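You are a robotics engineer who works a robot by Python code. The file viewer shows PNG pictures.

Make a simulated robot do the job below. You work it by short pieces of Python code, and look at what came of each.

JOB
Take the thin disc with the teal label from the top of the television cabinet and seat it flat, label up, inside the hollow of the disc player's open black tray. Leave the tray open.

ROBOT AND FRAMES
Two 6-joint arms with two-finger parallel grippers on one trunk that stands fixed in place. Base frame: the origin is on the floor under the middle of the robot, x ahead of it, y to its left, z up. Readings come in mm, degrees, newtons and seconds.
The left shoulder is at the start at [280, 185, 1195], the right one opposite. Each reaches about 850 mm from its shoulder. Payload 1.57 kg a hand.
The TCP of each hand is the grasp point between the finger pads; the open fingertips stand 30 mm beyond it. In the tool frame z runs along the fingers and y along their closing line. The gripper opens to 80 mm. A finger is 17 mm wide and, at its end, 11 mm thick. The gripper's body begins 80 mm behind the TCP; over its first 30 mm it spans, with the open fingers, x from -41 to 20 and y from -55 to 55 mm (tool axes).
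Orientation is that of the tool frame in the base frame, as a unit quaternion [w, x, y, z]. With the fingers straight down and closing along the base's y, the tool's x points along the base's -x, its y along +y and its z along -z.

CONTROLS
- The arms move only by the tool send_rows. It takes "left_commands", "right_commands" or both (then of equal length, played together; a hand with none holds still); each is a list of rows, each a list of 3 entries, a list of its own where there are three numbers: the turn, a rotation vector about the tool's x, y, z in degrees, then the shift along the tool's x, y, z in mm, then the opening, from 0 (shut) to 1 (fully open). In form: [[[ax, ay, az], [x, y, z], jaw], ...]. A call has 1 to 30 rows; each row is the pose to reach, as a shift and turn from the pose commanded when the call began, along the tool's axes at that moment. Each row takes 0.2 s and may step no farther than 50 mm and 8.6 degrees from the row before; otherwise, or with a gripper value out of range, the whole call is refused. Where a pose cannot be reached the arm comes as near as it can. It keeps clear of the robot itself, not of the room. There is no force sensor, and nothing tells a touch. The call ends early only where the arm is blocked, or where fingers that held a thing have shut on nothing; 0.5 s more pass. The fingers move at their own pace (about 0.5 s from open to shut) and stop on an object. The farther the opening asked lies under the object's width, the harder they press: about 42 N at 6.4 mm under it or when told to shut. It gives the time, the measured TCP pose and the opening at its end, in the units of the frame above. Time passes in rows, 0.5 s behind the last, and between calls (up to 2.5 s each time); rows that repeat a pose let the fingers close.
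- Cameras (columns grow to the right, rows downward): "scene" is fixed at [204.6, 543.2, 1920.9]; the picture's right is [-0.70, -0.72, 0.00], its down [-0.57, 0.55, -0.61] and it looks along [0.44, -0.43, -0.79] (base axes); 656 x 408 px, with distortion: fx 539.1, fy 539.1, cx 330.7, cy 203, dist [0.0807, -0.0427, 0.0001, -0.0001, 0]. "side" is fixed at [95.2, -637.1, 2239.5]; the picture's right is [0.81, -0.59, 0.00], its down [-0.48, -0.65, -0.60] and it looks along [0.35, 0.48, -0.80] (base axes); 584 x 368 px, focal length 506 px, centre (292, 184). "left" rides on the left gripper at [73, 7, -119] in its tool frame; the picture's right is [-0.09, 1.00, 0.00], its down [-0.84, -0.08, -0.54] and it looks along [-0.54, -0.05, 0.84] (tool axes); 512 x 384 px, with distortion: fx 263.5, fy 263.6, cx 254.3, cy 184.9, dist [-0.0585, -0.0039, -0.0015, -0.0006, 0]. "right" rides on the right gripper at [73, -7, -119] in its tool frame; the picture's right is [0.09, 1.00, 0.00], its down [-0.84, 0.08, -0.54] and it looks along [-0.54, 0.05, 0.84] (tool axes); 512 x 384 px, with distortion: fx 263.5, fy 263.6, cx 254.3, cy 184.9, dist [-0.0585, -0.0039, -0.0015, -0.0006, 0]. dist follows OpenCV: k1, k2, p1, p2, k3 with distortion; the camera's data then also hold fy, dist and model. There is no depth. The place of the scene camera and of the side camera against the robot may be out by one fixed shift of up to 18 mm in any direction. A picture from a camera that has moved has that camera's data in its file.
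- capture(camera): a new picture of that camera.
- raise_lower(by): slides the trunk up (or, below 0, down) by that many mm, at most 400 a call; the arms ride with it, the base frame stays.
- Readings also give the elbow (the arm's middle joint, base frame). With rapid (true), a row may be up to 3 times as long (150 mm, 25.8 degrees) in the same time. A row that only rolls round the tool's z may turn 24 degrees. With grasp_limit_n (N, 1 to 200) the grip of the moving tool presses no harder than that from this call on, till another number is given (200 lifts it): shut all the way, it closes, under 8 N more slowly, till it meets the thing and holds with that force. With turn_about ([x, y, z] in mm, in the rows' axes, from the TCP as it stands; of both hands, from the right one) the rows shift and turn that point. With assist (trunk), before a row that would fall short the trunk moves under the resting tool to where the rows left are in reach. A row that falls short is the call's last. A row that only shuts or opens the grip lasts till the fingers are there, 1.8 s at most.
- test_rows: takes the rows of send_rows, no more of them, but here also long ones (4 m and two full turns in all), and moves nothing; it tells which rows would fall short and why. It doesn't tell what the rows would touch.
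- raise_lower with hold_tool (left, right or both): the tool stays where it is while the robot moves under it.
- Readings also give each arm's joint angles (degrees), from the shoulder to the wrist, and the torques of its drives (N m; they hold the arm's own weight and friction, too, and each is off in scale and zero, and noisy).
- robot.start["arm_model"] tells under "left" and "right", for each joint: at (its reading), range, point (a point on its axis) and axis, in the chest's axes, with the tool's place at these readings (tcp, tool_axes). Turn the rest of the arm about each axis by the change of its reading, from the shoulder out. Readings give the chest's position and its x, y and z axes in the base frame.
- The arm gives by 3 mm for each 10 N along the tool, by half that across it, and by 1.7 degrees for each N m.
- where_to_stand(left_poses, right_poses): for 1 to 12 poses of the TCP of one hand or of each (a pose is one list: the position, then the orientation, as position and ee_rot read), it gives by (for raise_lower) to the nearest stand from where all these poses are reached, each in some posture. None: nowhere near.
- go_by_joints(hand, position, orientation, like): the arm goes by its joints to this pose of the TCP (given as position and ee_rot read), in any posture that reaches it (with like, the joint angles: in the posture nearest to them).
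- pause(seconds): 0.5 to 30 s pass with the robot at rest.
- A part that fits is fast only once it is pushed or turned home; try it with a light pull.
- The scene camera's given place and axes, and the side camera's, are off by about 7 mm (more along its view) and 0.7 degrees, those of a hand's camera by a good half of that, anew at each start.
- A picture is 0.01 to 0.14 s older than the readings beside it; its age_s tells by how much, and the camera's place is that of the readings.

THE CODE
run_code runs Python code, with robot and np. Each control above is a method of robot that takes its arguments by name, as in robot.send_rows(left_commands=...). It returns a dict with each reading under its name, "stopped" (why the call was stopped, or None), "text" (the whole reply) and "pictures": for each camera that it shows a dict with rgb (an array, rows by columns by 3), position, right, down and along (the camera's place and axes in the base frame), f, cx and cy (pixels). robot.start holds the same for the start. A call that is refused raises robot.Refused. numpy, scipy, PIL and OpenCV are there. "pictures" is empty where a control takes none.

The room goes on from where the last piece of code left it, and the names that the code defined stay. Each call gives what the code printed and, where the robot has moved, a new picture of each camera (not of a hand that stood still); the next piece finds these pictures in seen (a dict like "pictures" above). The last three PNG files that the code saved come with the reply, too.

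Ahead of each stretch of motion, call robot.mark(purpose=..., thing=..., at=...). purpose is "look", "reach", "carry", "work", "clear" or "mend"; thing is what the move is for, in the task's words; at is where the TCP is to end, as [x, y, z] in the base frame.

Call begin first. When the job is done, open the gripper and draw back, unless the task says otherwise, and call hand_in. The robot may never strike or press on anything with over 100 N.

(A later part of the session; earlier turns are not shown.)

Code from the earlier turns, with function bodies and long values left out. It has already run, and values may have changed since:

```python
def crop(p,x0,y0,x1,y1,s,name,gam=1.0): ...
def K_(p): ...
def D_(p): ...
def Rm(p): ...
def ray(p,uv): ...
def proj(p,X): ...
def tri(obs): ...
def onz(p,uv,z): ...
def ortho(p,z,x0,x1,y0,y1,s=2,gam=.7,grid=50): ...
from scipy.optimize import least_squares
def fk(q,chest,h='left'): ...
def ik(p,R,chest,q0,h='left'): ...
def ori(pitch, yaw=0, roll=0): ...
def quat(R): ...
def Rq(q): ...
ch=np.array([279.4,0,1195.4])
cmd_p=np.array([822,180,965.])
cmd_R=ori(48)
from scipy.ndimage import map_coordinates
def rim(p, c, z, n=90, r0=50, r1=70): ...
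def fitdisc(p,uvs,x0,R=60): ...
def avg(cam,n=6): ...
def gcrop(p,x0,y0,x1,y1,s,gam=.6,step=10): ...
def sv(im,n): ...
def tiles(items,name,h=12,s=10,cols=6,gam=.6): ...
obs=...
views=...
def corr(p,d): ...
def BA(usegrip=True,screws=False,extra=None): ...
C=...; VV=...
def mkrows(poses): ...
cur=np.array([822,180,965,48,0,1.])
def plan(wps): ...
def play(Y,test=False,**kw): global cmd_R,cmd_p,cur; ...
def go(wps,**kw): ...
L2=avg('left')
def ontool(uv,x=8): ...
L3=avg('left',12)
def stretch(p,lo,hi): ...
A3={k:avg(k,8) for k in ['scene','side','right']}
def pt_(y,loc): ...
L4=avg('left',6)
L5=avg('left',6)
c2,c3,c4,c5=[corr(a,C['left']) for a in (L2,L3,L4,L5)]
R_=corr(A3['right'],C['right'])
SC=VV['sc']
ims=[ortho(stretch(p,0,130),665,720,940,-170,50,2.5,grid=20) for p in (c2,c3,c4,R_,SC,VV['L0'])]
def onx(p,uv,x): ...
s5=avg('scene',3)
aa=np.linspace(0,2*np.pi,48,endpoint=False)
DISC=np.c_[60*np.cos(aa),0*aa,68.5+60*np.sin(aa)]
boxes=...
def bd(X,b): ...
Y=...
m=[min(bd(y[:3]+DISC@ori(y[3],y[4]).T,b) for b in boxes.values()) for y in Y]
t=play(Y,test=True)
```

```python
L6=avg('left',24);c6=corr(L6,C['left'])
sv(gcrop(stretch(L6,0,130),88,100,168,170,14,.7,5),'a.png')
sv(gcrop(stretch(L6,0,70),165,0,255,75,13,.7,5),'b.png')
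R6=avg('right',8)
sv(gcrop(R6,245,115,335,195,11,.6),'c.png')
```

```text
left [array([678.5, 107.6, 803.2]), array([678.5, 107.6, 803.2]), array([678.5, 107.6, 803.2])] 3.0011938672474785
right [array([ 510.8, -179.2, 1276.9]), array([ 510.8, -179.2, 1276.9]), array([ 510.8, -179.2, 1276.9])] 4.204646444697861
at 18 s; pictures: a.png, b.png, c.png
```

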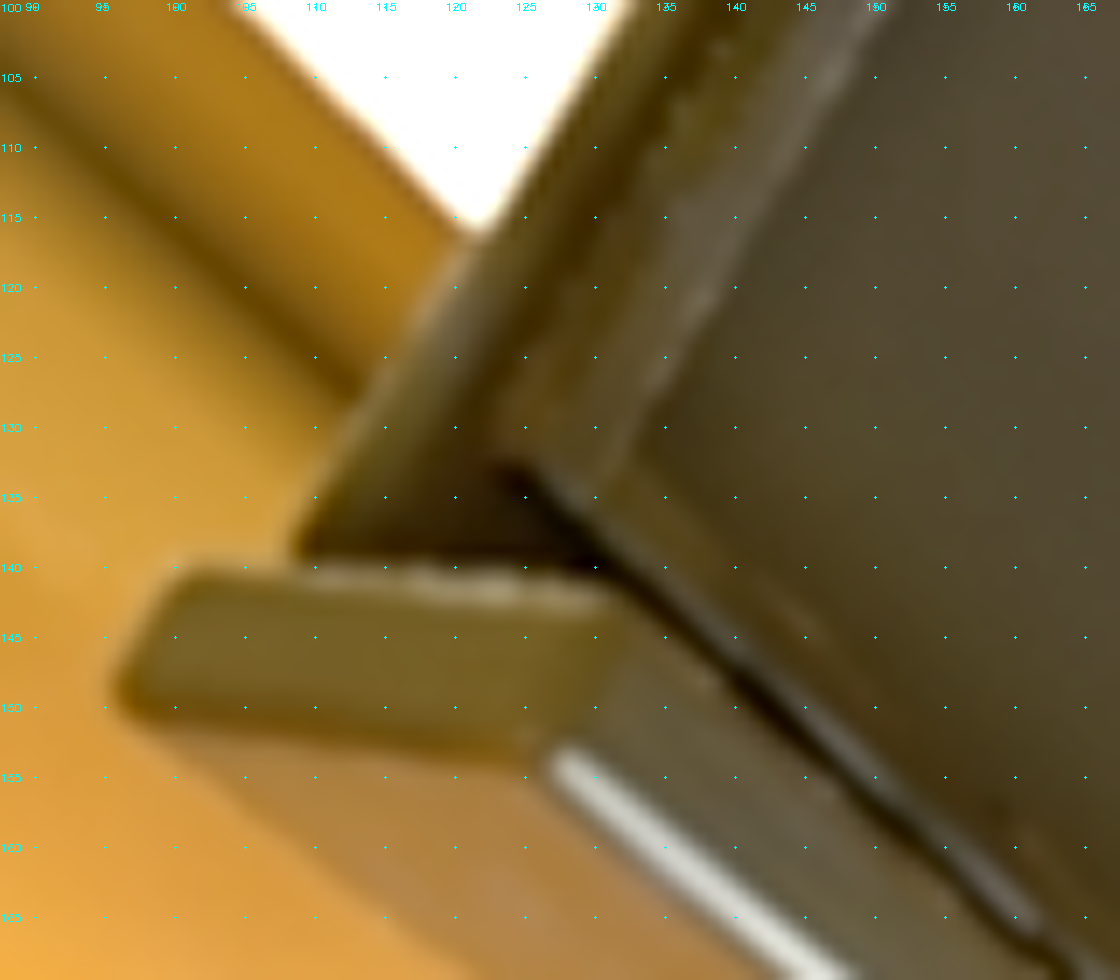

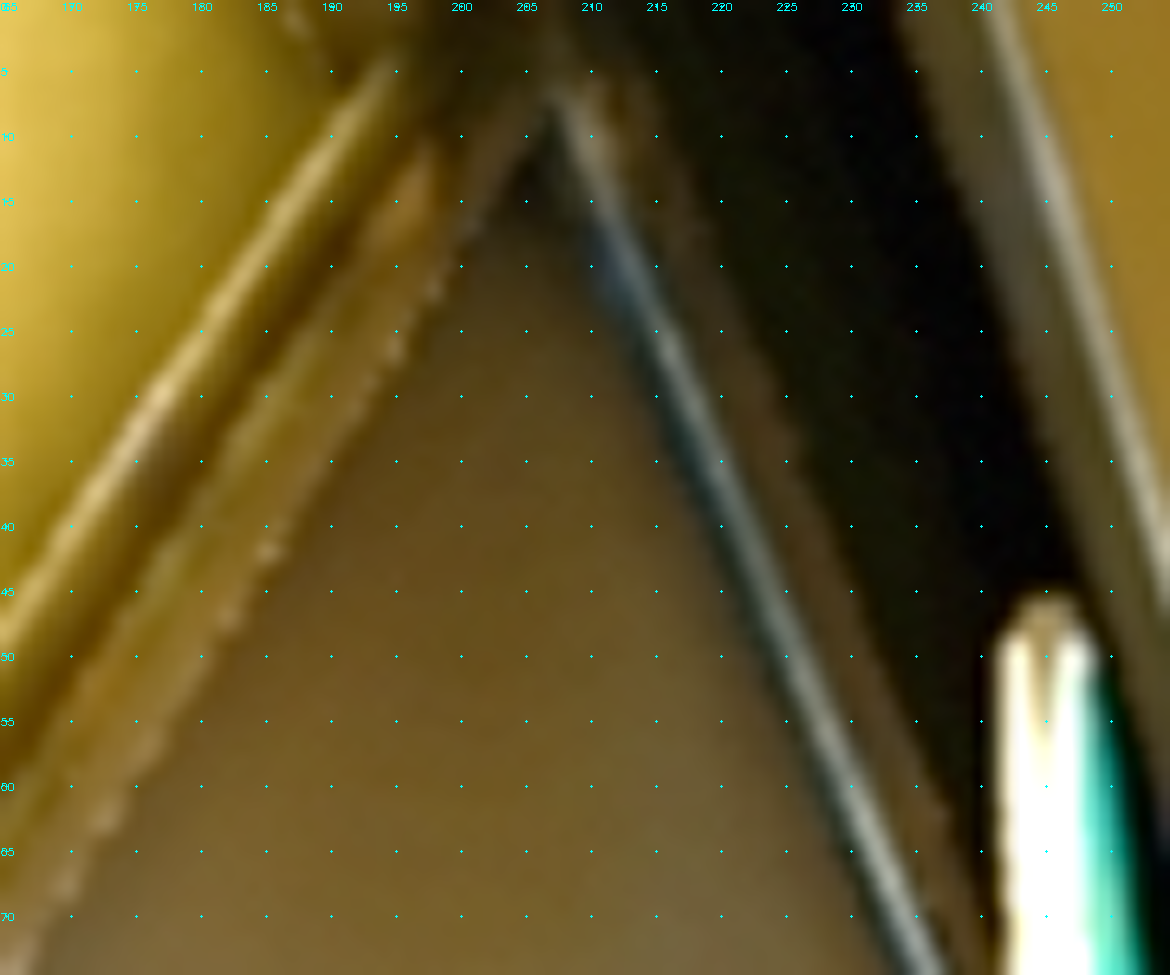

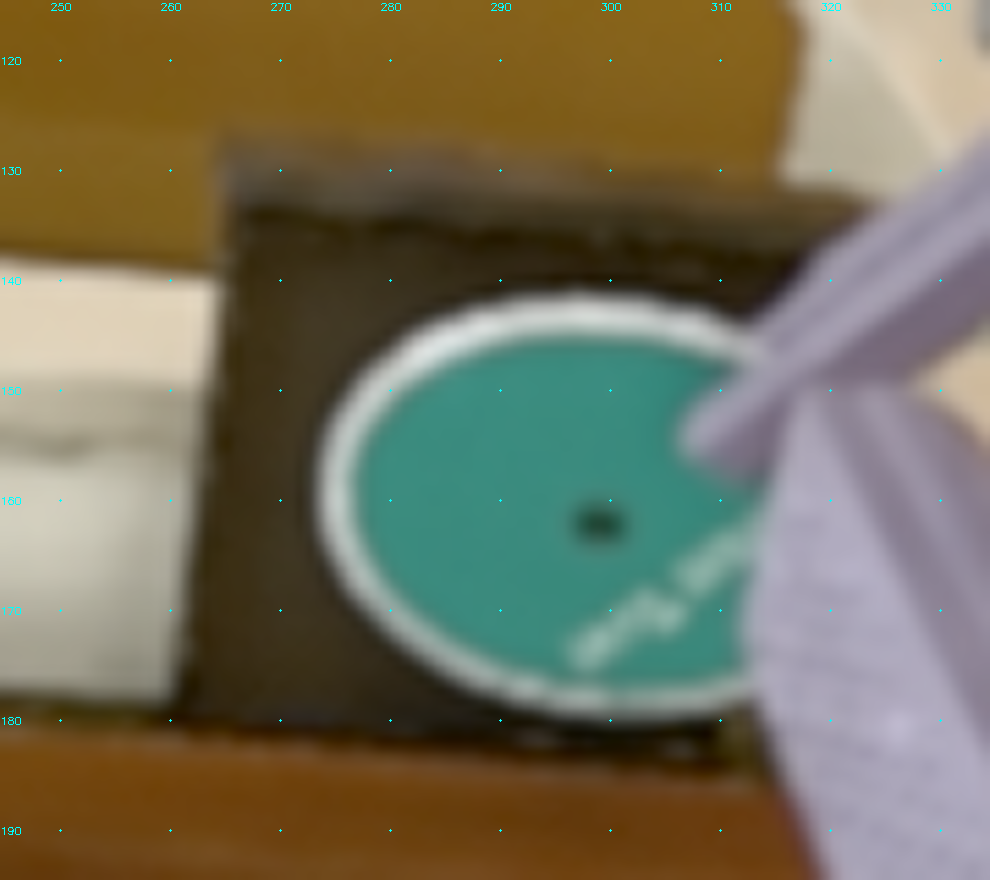

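```python
S6=avg('scene',4);Si6=avg('side',4)
hp=pt_(cur,[0,1.5,68.5]);print(hp,proj(corr(R6,C['right']),hp),proj(VV['sc'],hp),proj(VV['si'],hp))
views.update({'L2':(L2,'left'),'L3':(L3,'left'),'L4':(L4,'left'),'L6':(L6,'left')})
obs.update({'pbf':{'L2':(60,269.3),'L3':(110,242.8),'L4':(45.8,336.6),'L6':(95,150),'sc':(330,268.7)},
'pbb':{'L2':(65.2,266.6),'L3':(114.4,240.3),'L4':(50.5,329.3),'L6':(101,139.2)},
'ptf':{'L2':(63.2,281.2),'L3':(115.8,252.2),'L6':(126.3,154.3)},
'tbf':{'L2':(68.7,267.8),'L3':(117.5,241.2),'L6':(108.3,137)},
'ifl':{'L2':(80.8,269.3),'L6':(132,132)},
'ibl':{'L4':(124.2,235.7),'L6':(207.7,6.7)},
})
obs['knob']['L3']=(69.5,69)
def extra(X,VV):
    r=list((proj(VV['R'],hp)[0]-[298.8,162.2])/.5)
    r+=list((X['pbf']-X['ptf'])[:2]/.3)+list((X['pbf']-X['pbb'])[1:]/.3)+list((X['ifl']-X['ibl'])[1:]/[1,.3])+[(X['hole'][2]-869)/.7]
    return r
C,X,VV=BA(1.5,True,extra)
tiles([(L3,(69.5,69),'k'),(S6,proj(VV['sc'],hp)[0],'sc'),(Si6,proj(VV['si'],hp)[0],'si'),(R6,proj(VV['R'],hp)[0],'R')],'c.png',h=15,cols=4)
zt=X['ifl'][2]
ims=[ortho(stretch(VV[p],0,130),zt,720,890,-135,35,3.2,grid=20) for p in ('L2','L3','L4','R','sc','L6')]
sv(np.vstack([np.hstack(ims[:3]),np.hstack(ims[3:])]),'a.png')
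sv(ortho(stretch(VV['L6'],0,130),zt,720,890,-135,35,7,grid=10),'b.png')
```

```text
scene [array([ 204.6,  543.2, 1920.9]), array([ 204.6,  543.2, 1920.9]), array([ 204.6,  543.2, 1920.9])] 0.5955268053394276
side [array([  95.2, -637.1, 2239.5]), array([  95.2, -637.1, 2239.5]), array([  95.2, -637.1, 2239.5])] 0.5882877603895849
[790.11444486 -41.82033958 724.61567498] [[298.43186761 162.6412892 ]] [[330.79905636 229.76954931]] [[352.10358365 236.37602143]]
cost 27.9 g [  8.   40.6  29.2  19.5 -88.9  18.3  33.3]
  left [ 0.2  -4.11  5.21 -0.17 -0.06 -0.08]
  right [ 0.99  0.04 -0.51  0.15  0.45  0.1 ]
  scene [ 10.21   2.31 -10.74   0.04   0.09   0.12]
  side [-0.68  4.33 -9.39 -0.19 -0.02  0.13]
  hole [880.4 180.4 869.1] [0.8 0.8 0.6]
  knob [779.9 219.5 589.9] [1.  0.9 2.2]
  k2 [ 781.7 -313.4  587.4] [2.  1.8 3.8]
  k3 [ 781.4 -377.2  590.4] [2.  2.1 3.8]
  foot [845.8 244.1 877.7] [2.5 0.9 4.2]
  bookA [842.4 446.6 868.3] [2.8 1.5 3.6]
  bookB [969.3 464.8 894.8] [3.4 1.6 3.4]
  bookC [812.6 644.6 870.8] [3.1 2.7 4.1]
  pbf [730.8  17.6 662.3] [0.9 1.3 1.6]
  pbb [737.8  17.8 662.3] [0.9 1.4 1.6]
  ptf [730.8  17.5 686.9] [0.9 1.4 1.5]
  tbf [740.2  17.1 666.1] [0.9 1.5 1.8]
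  ifl [751.1   7.9 669.2] [0.9 1.4 1.6]
  ibl [877.6   8.2 669.1] [1.9 1.5 1.6]
at 18 s; pictures: c.png, a.png, b.png
```

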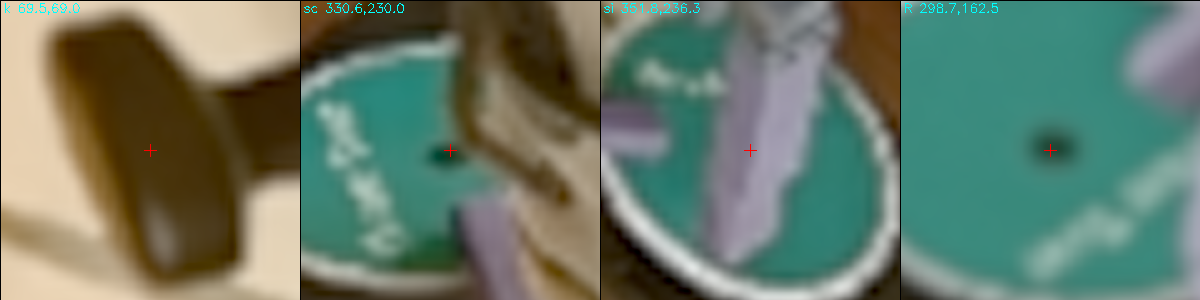

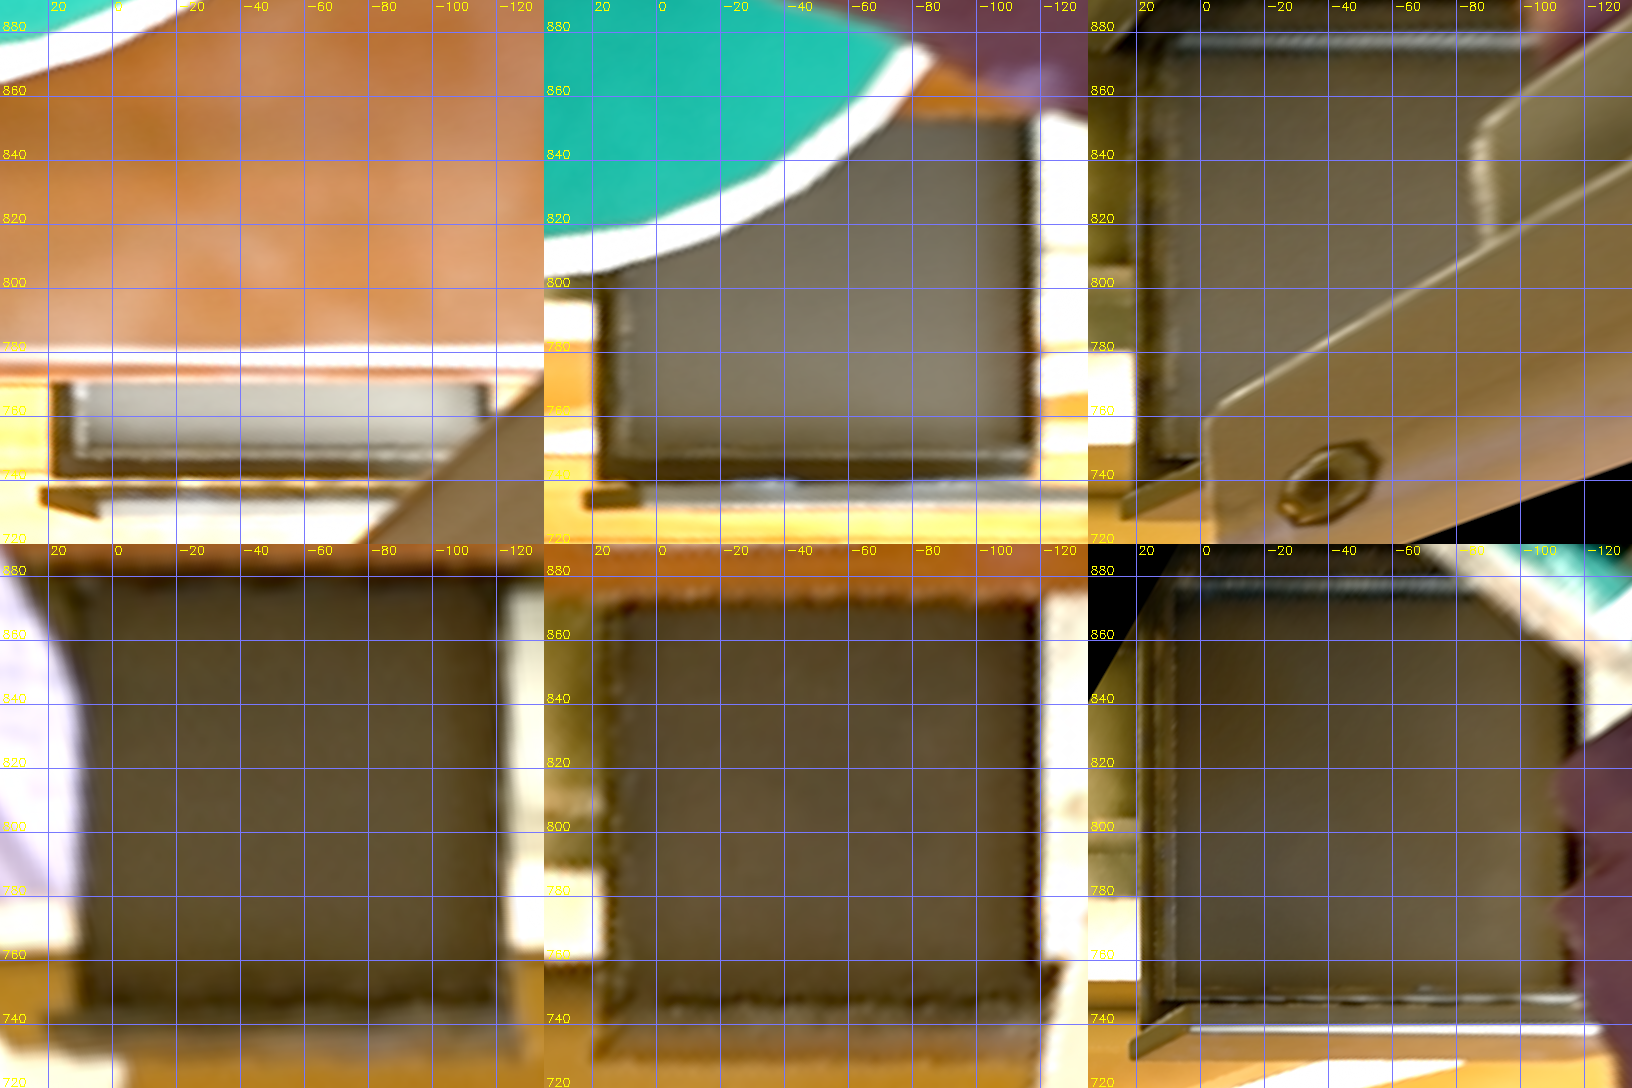

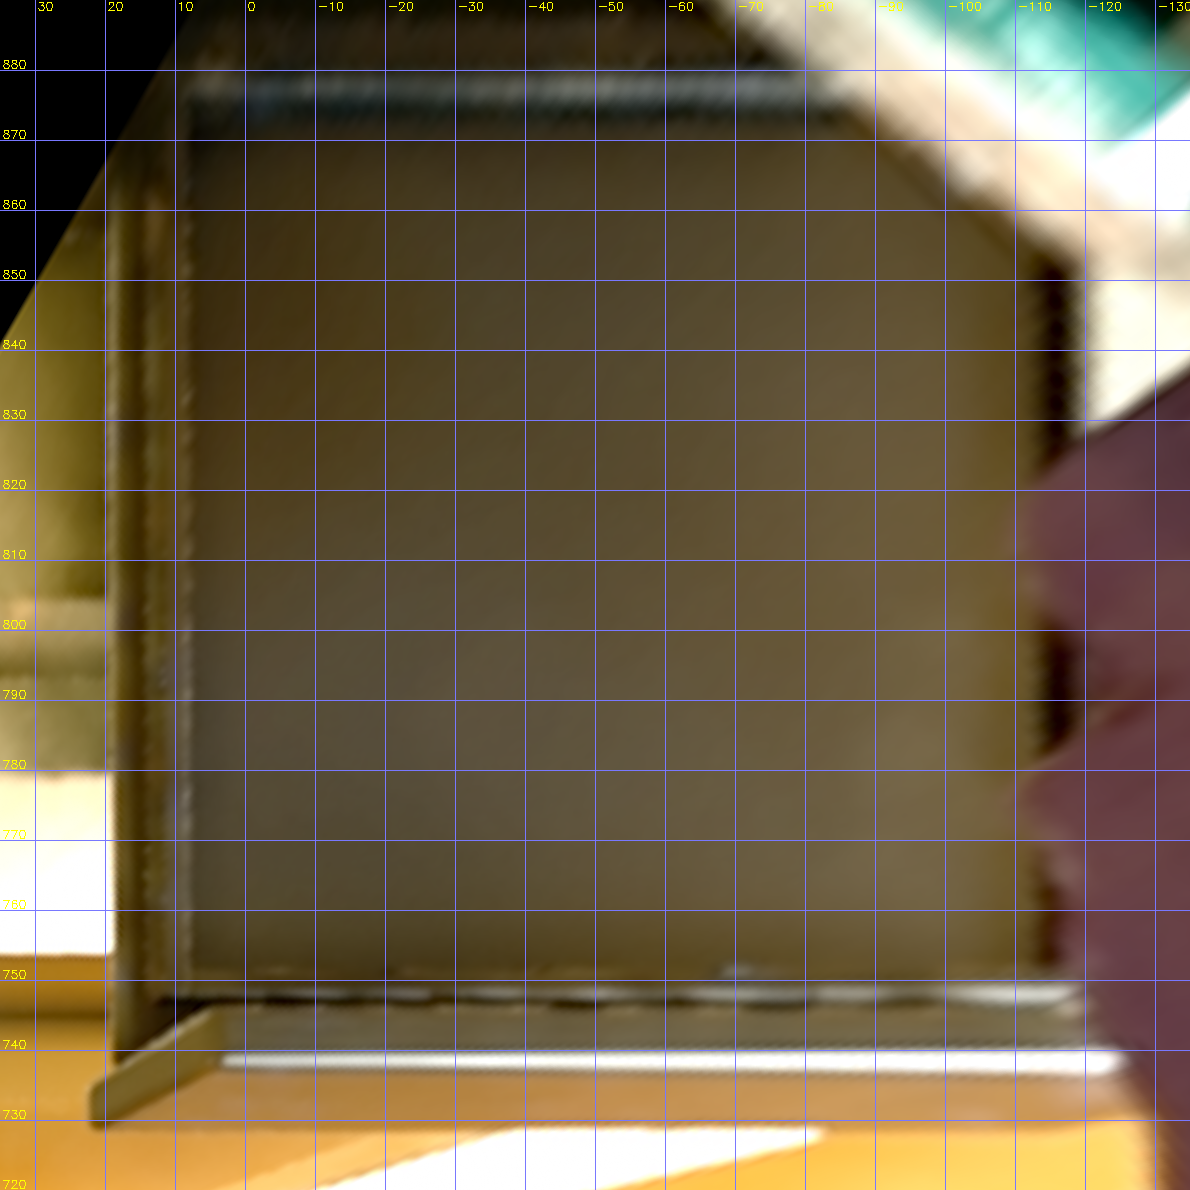

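```python
def line_y(a):
    A=[];b=[]
    for p,uv in a:
        o,d=ray(p,uv);n=np.array([d[2],-d[0]]);A.append(n);b.append(n@o[[0,2]])
    return np.linalg.lstsq(np.array(A),np.array(b),rcond=None)[0].round(1)
print('player top edge',line_y([(VV['L4'],(150,246)),(VV['L6'],(245,13))]))
print('slot right wall',onz(VV['L6'],(258,116),680),onx(VV['L6'],(271,116),880),onx(VV['L4'],(137,226.5),880),onx(VV['L4'],(108,219),880))
for x in (870,880,890):print(x,onx(VV['L6'],(245,13),x),onx(VV['L4'],(150,246),x),onx(VV['L6'],(271,116),x),onx(VV['L4'],(137,226.5),x))
yaw=-35;dr=np.array([np.cos(np.radians(yaw)),np.sin(np.radians(yaw)),0])
ctr=np.array([813.3,-53.7,666.0]);F=ctr+60*dr
T=F+[0,0,.7]-ori(20,yaw)@np.array([0,-1.7,128.5]);print(T)
Y=plan([(list(T-9*dr+[0,0,11])+[21,-34,0],4),(list(T)+[20,yaw,0],4)])
for y in Y:
    D=y[:3]+DISC@ori(y[3],y[4]).T;print(y.round(1),D[D[:,0].argmax()].round(1),D[D[:,1].argmin()].round(1),D[:,2].min().round(1))
```

```text
player top edge [883.5 696.3]
slot right wall [ 870.8 -114.1  680. ] [ 880.  -123.9  691. ] [880.   23.9 692.5] [880.   37.8 655.1]
870 [870.    3.6 703.4] [870.   -2.9 706.6] [ 870.  -112.2  696.6] [870.   32.8 700.5]
880 [880.   -1.9 698.1] [880.  -13.3 699. ] [ 880.  -123.9  691. ] [880.   23.9 692.5]
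890 [890.   -7.4 692.9] [890.  -23.7 691.3] [ 890.  -135.7  685.4] [890.   15.  684.6]
[764.01238533 -19.18844067 712.24706587]
[737.9 -10.4 746.6  22.8 -30.6   0. ] [848.8 -41.  700. ] [ 789.7 -101.3  708.5] 696.9
[744.4 -11.4 738.6  22.2 -31.8   0. ] [855.1 -37.1 694.8] [ 794.6 -103.7  701.4] 690.1
[751.7 -12.8 729.6  21.5 -33.2   0. ] [862.1 -41.3 687.1] [ 800.  -106.4  693.5] 682.5
[756.6 -14.  723.2  21.  -34.    0. ] [866.9 -44.4 681.6] [ 803.8 -108.5  687.9] 677.2
[759.3 -15.5 719.3  20.7 -34.4   0. ] [869.6 -46.7 678.4] [ 806.1 -110.4  684.6] 674.0
[761.7 -17.2 715.8  20.3 -34.7   0. ] [872.  -49.1 675.5] [ 808.1 -112.5  681.6] 671.1
[763.4 -18.6 713.2  20.1 -34.9   0. ] [873.7 -51.1 673.3] [ 809.5 -114.2  679.4] 669.1
[764.  -19.2 712.2  20.  -35.    0. ] [874.3 -51.8 672.5] [ 810.  -114.8  678.6] 668.3
at 18 s; pictures: none, as the robot has not moved
```

```python
robot.mark(purpose='carry',thing='disc with the teal label',at=[float(a) for a in T.round(1)])
r7=play(Y)
L7=avg('left',12);c7=corr(L7,C['left']);R7=avg('right',8)
print((L7['position']-cmd_p)@cmd_R)
sv(gcrop(stretch(L7,0,130),110,20,330,290,5,.7),'a.png')
sv(ortho(stretch(c7,0,130),669.2,720,890,-135,35,6,grid=10),'b.png')
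sv(gcrop(R7,245,115,335,195,11,.6),'c.png')
```

```text
cmd [764.01 -19.19 712.25  20.   -35.     0.  ] stopped None
left_position [763.4, -19.7, 711.9]
left_gripper_width 1.0
left_joint angles [-15.0, 103.7, 0.0, 81.1, -19.4, -74.4, -91.7]
left_joint torques [-0.16, -14.18, 0.33, -1.9, 0.01, -1.03, 0.07]
chest position [279.4, -0.1, 1195.4]
rot err [0.15 0.12 0.11]
left [array([715.4, 104.7, 759.1]), array([715.4, 104.7, 759.1]), array([715.4, 104.7, 759.1])] 2.258471227451919
right [array([ 510.8, -179.2, 1276.8]), array([ 510.8, -179.2, 1276.8]), array([ 510.8, -179.2, 1276.8])] 2.6210412535473644
[  73.6005507     6.10401757 -120.21816453]
at 20 s; pictures: scene, left, side, a.png, b.png, c.png
```

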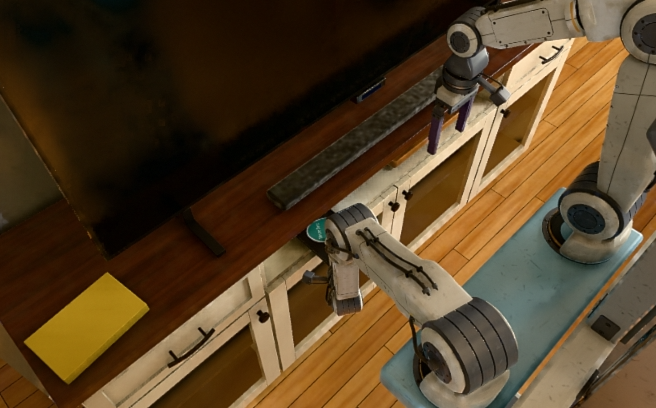

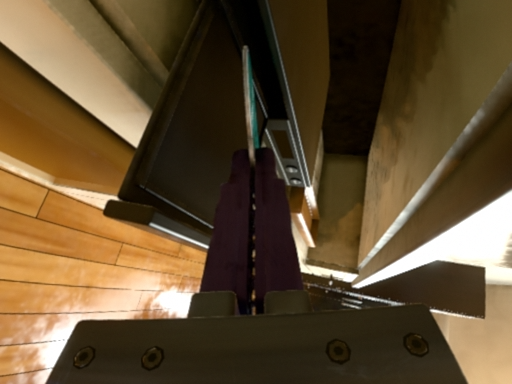

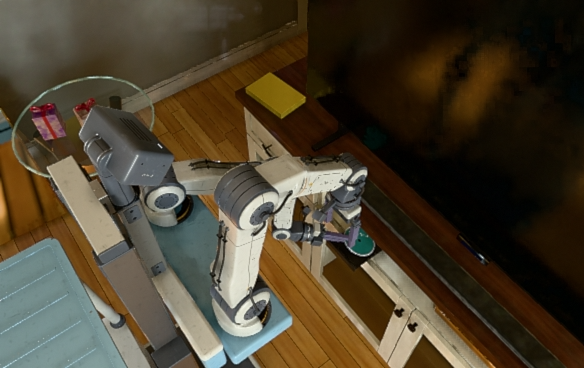

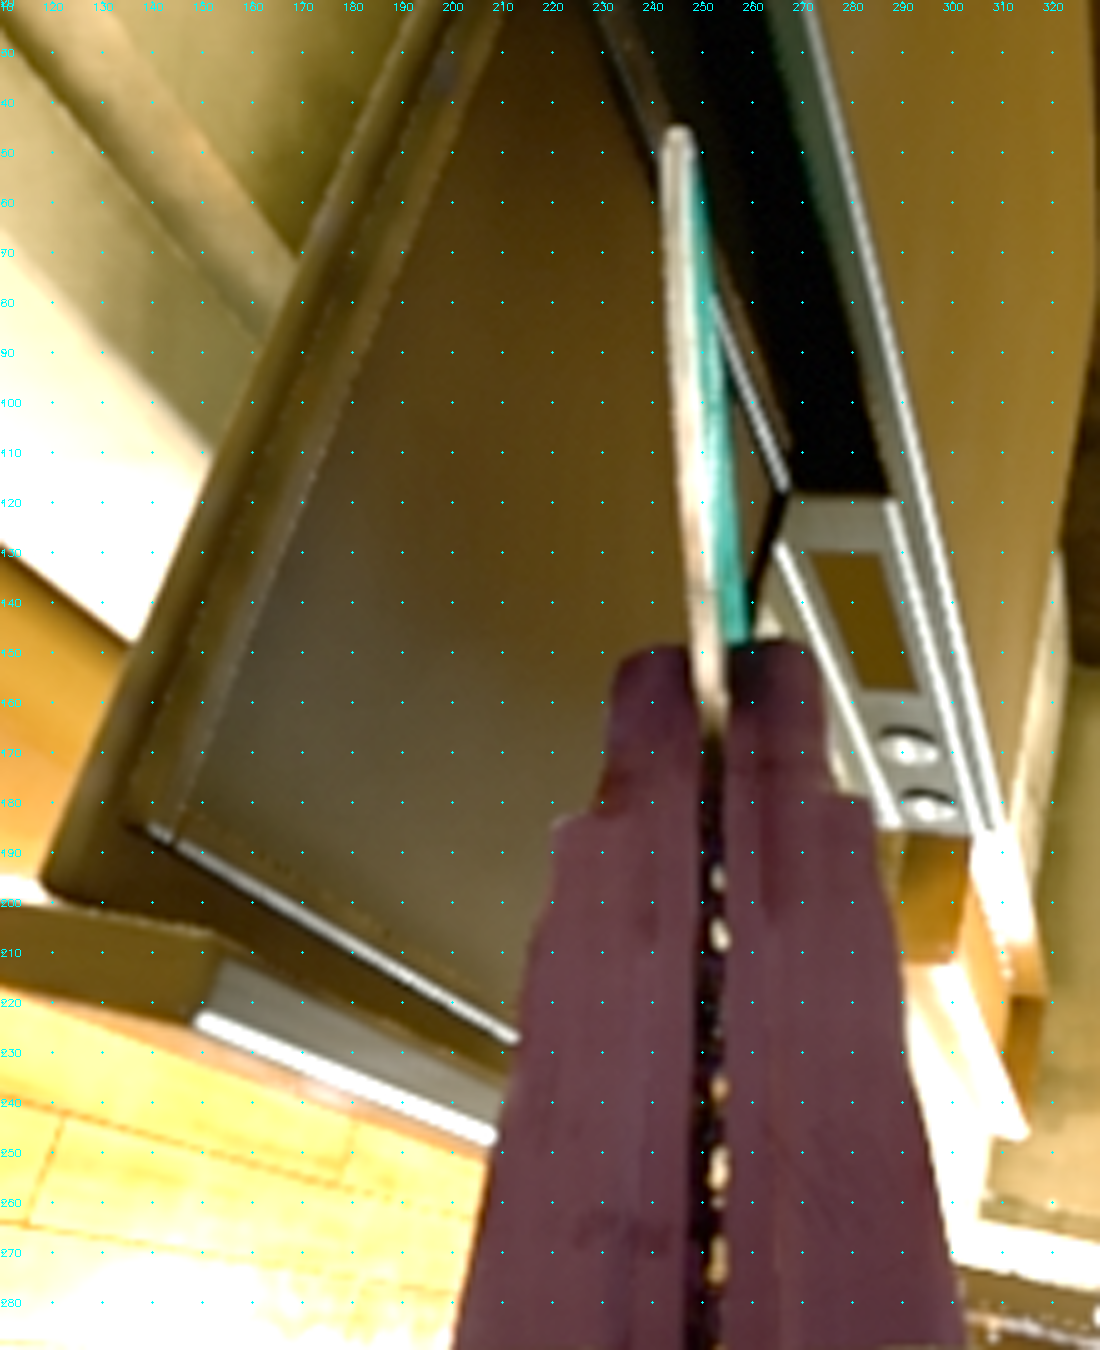

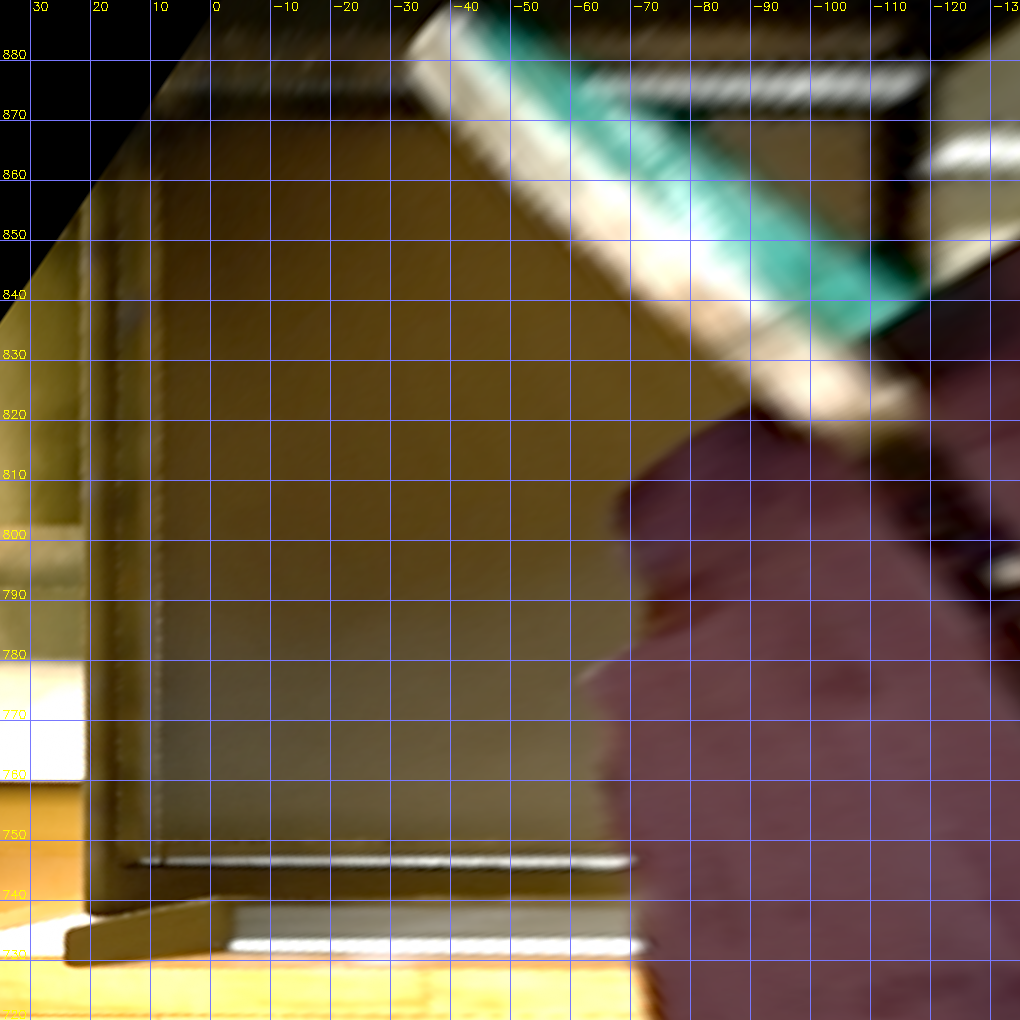

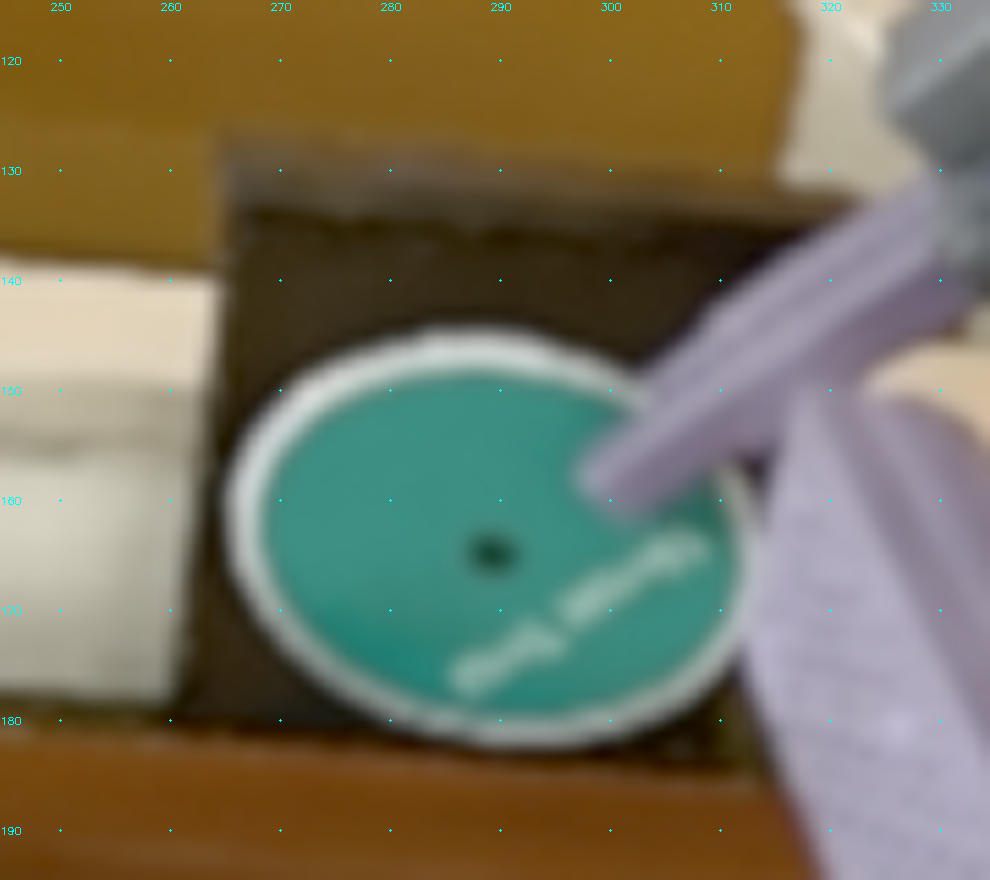

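```python
F=np.array([862.4,-88.1,666.6]);Z=np.array([0,0,1.]);w=22
def rel(al,th,zc):
    a=np.radians(al);N=F-120*np.cos(a)*dr+120*np.sin(a)*Z
    return list(N-ori(th,yaw)@np.array([0,-w/2,zc]))+[th,yaw,w/80]
a0=rel(15.5,20,8.9);print(np.round(a0,1),cur.round(1))
e=np.array(rel(7.5,50,30));e2=e.copy();e2[:3]+=-9*dr+11*Z
Y=plan([(list(cur[:5])+[w/80],1),(rel(14.3,44,8.9),6),(list(e),6),(list(e2),3)])
fing=np.array([[x,-w/2-t,z] for x in(-8.5,8.5) for z,t in [(30,11),(20,11),(10,11),(0,11),(-8,14),(-20,15),(-30,16),(-50,18)]])
for y in Y:
    G=y[:3]+fing@ori(y[3],y[4]).T;print(y.round(1),round(bd(G,([730.5,-127,660],[738,19,687])),1),G[:,2].min().round(1))
t=play(Y,test=True)
if 'every row' in t['text']:
    robot.mark(purpose='clear',thing='disc with the teal label',at=[float(a) for a in e2[:3].round(1)])
    r8=play(Y)
    L8=avg('left',12);c8=corr(L8,C['left']);R8=avg('right',8)
    sv(gcrop(L8,150,0,400,260,5,.5),'a.png')
    sv(ortho(c8,669.5,720,890,-135,35,6,gam=.5,grid=10),'b.png')
    sv(gcrop(R8,245,115,335,195,11,.6),'c.png')
```

```text
[763.9 -19.1 712.   20.  -35.    0.3] [764.  -19.2 712.2  20.  -35.    0. ]
[764.  -19.2 712.2  20.  -35.    0.3] 7.7 681.3
[764.3 -19.4 712.1  21.6 -35.    0.3] 8.3 680.6
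[765.1 -19.9 711.8  25.5 -35.    0.3] 9.4 679.0
[766.1 -20.7 711.3  30.8 -35.    0.3] 9.9 677.0
[767.1 -21.4 710.8  36.4 -35.    0.3] 10.8 675.3
[767.9 -21.9 710.5  41.1 -35.    0.3] 11.9 674.2
[768.2 -22.1 710.3  44.  -35.    0.3] 12.6 673.7
[767.6 -21.7 710.4  45.6 -35.    0.3] 12.8 673.6
[766.  -20.6 710.6  47.  -35.    0.3] 12.9 673.6
[763.8 -19.1 710.8  48.2 -35.    0.3] 11.8 673.8
[761.2 -17.2 711.2  49.2 -35.    0.3] 10.3 674.1
[758.5 -15.4 711.7  49.8 -35.    0.3] 7.7 674.6
[756.  -13.6 712.3  50.  -35.    0.3] 5.8 675.2
[753.1 -11.6 715.5  50.  -35.    0.3] 6.9 678.3
[750.1  -9.5 720.6  50.  -35.    0.3] 5.7 683.5
[748.7  -8.5 723.3  50.  -35.    0.3] 7.3 686.2
every row is in reach
cmd [748.68  -8.47 723.32  50.   -35.     0.28] stopped None
left_position [748.2, -9.5, 723.2]
left_gripper_width 21.7
left_joint angles [-17.5, 85.4, 0.0, 94.5, -17.4, -40.1, -89.9]
left_joint torques [0.21, -15.87, 0.33, -1.43, -0.03, -0.84, 0.01]
chest position [279.4, -0.1, 1195.4]
rot err [-0.17 -0.09  0.01]
left [array([731.4,  94.4, 818.9]), array([731.4,  94.4, 818.9]), array([731.4,  94.4, 818.9])] 2.8454142608084165
right [array([ 510.8, -179.2, 1276.8]), array([ 510.8, -179.2, 1276.8]), array([ 510.8, -179.2, 1276.8])] 3.0143345818823084
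at 24 s; pictures: scene, left, side, a.png, b.png, c.png
```

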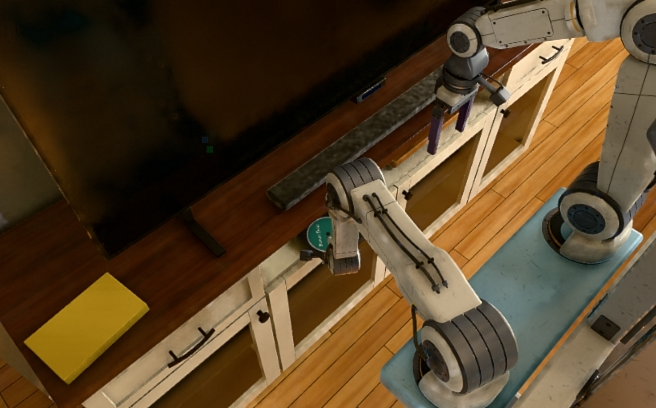

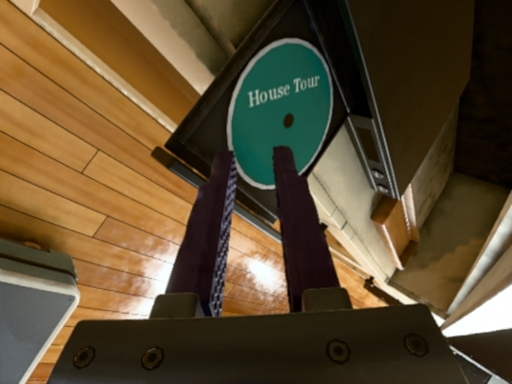

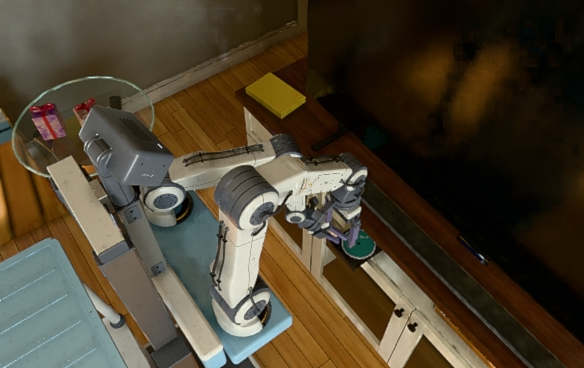

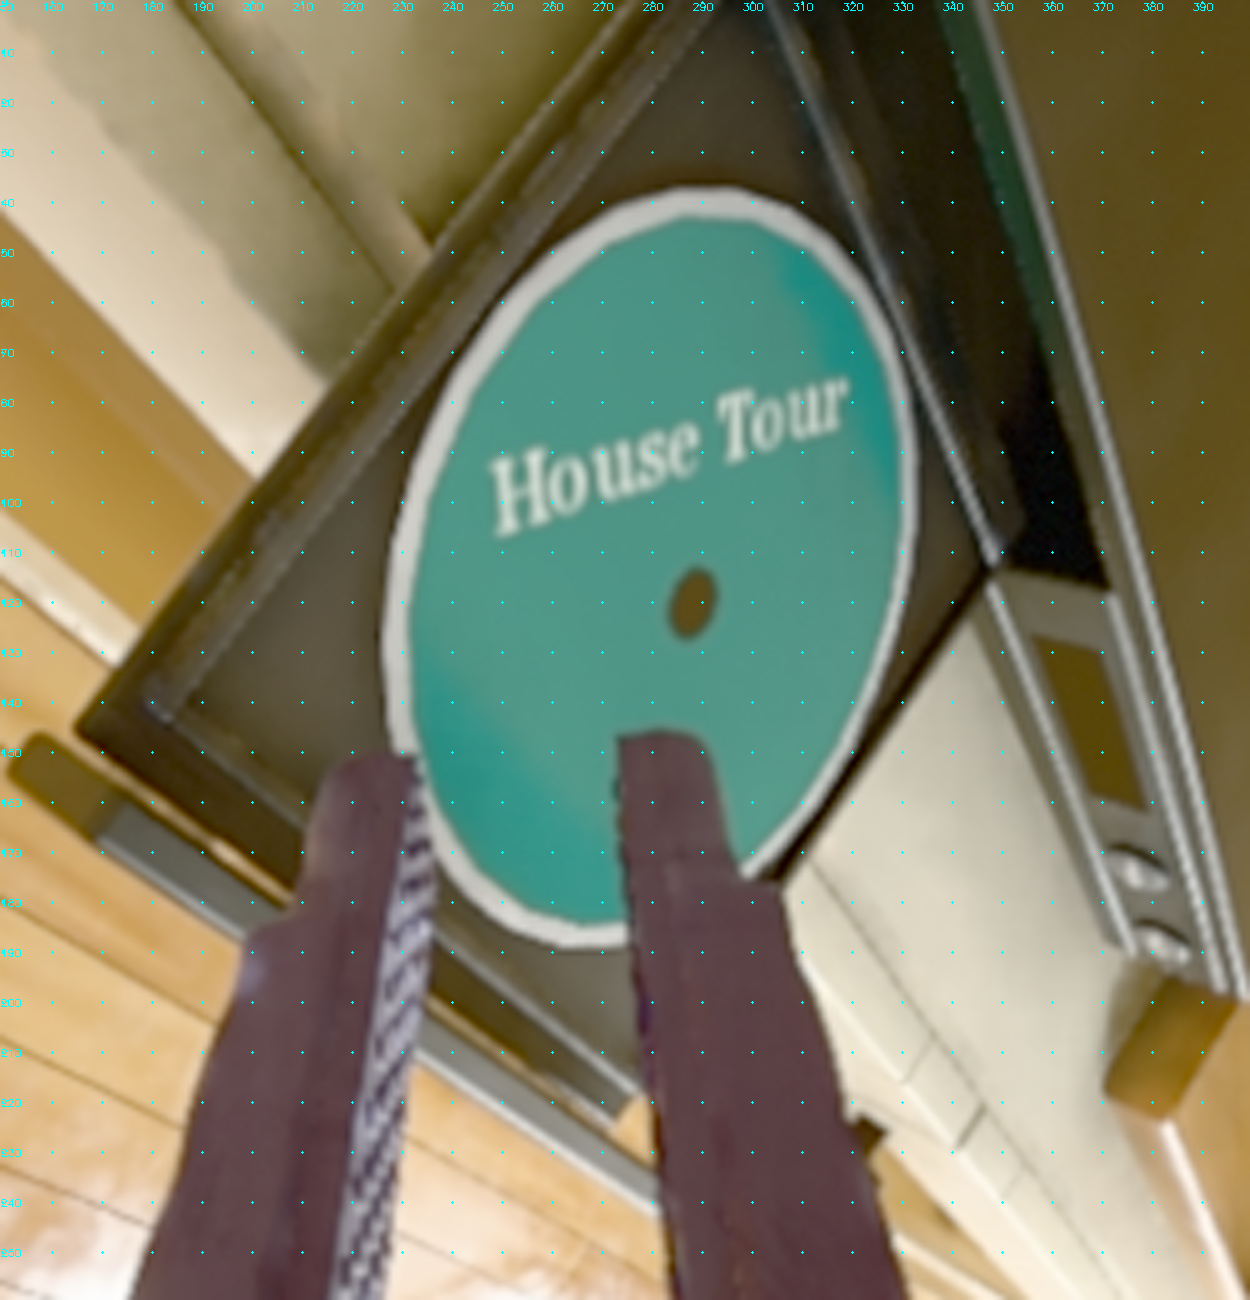

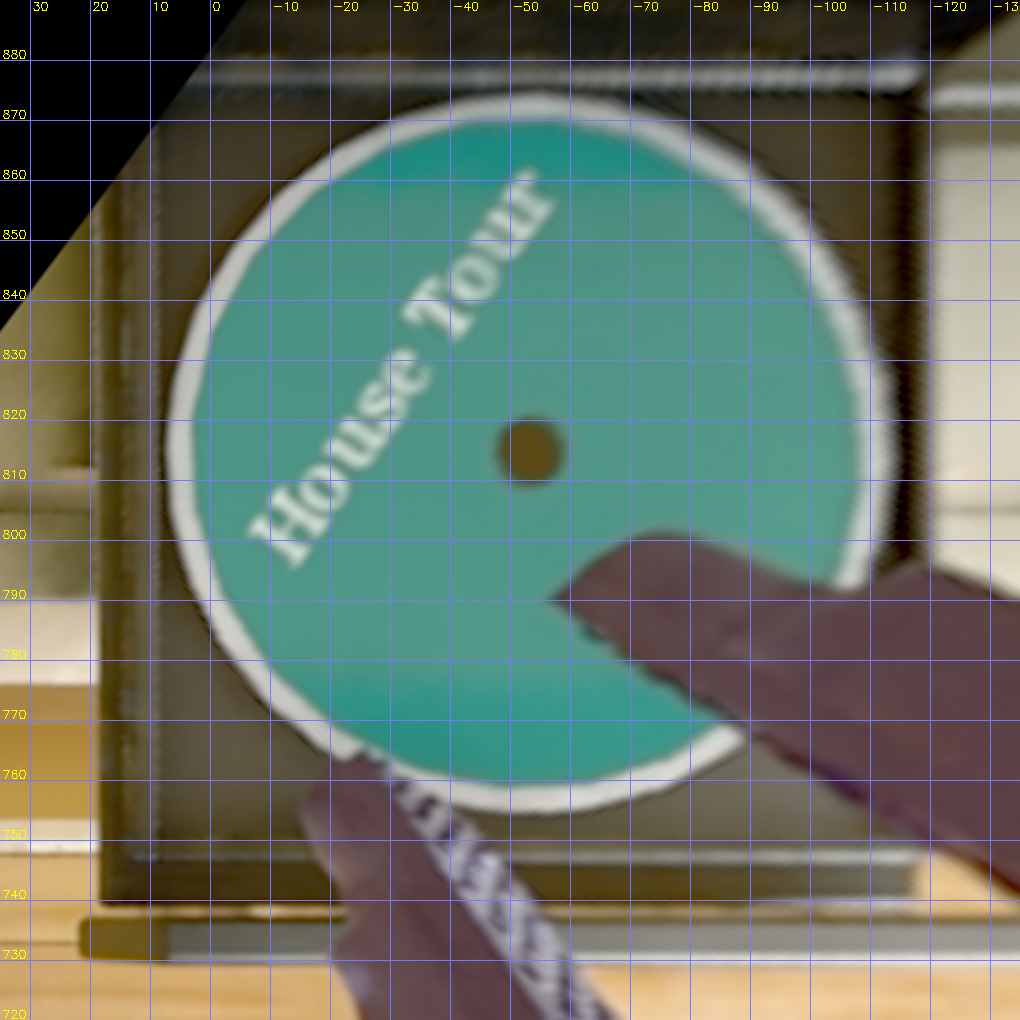

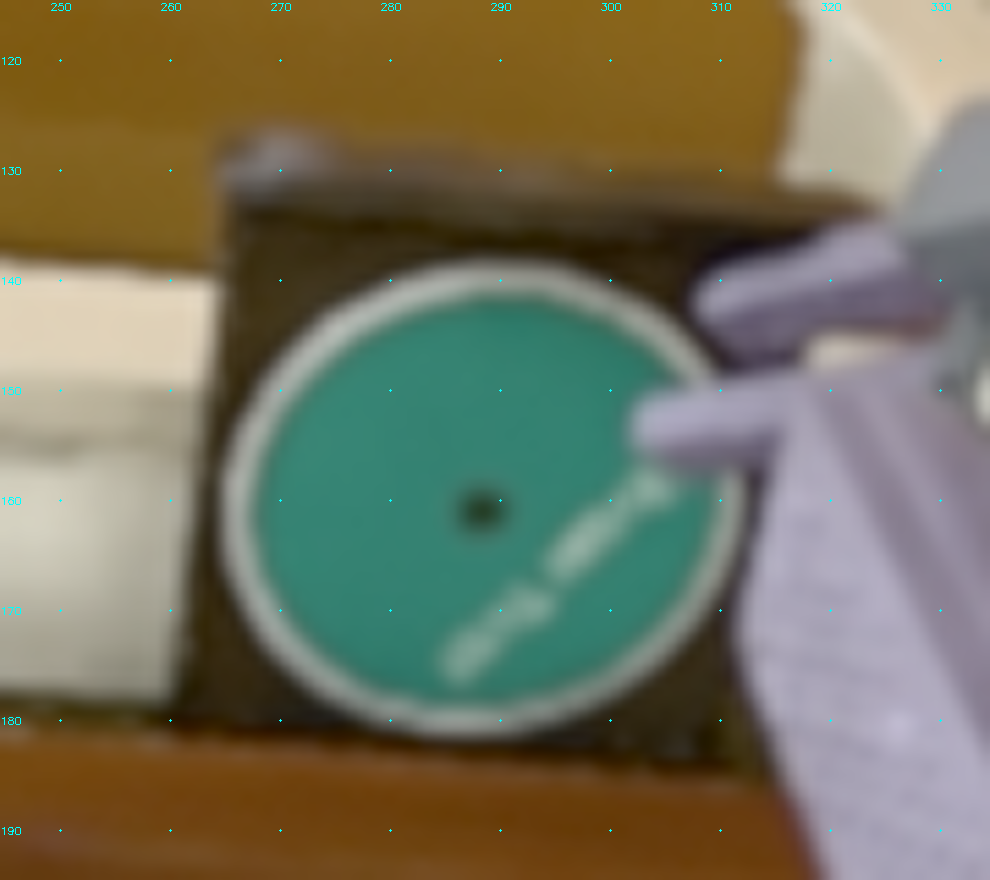

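```python
red=L8['rgb'][:,:,0];U=[]
for a in np.linspace(0,2*np.pi,180,endpoint=False):
    rs=np.arange(52,58.5,.05);uv=proj(c8,np.c_[814.5+rs*np.cos(a),-53.3+rs*np.sin(a),0*rs+669.5]);v=map_coordinates(red,[uv[:,1],uv[:,0]],order=3)
    if v.max()>110 and v[0]<40:U.append(uv[np.gradient(v).argmax()])
o=c8['position'];d=np.array([ray(c8,u)[1] for u in U])
def f(x):
    n=np.array([x[3],x[4],1]);Xp=o+d*(((x[:3]-o)@n)/(d@n))[:,None];return np.linalg.norm(Xp-x[:3],axis=1)-55.7
s=least_squares(f,[814.5,-53.3,669.5,0,0],loss='soft_l1',f_scale=.3);tilt=np.degrees(s.x[3:]);print(len(U),s.x[:3].round(1),tilt.round(2))
if np.linalg.norm(tilt)<0.9:
    Y=plan([([728,4,750,50,-34,.35],3),([655,55,820,50,-27,1],5)])
    robot.mark(purpose='clear',thing='disc with the teal label',at=[655,55,820])
    r9=play(Y)
    L9=avg('left',6);R9=avg('right',6)
    sv(np.hstack([ortho(corr(p,C[h]),669.5,715,895,-140,40,4,gam=.5,grid=20) for p,h in((L9,'left'),(R9,'right'))]),'a.png')
```

```text
143 [814.1 -51.9 670.4] [ 0.14 -0.09]
cmd [655.  55. 820.  50. -27.   1.] stopped None
left_position [655.5, 55.2, 819.0]
left_gripper_width 80.0
left_joint angles [-14.5, 69.3, 0.0, 130.5, -9.4, -59.7, -94.9]
left_joint torques [0.3, -13.58, 0.34, 0.32, -0.06, -0.8, -0.01]
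chest position [279.4, -0.1, 1195.4]
rot err [-0.1  -0.14 -0.1 ]
left [array([625.2, 154.2, 914.7]), array([625.2, 154.2, 914.7]), array([625.2, 154.2, 914.7])] 2.233152710661035
right [array([ 510.8, -179.2, 1276.8]), array([ 510.8, -179.2, 1276.8]), array([ 510.8, -179.2, 1276.8])] 3.396416261505562
at 26 s; pictures: scene, left, side, a.png
```

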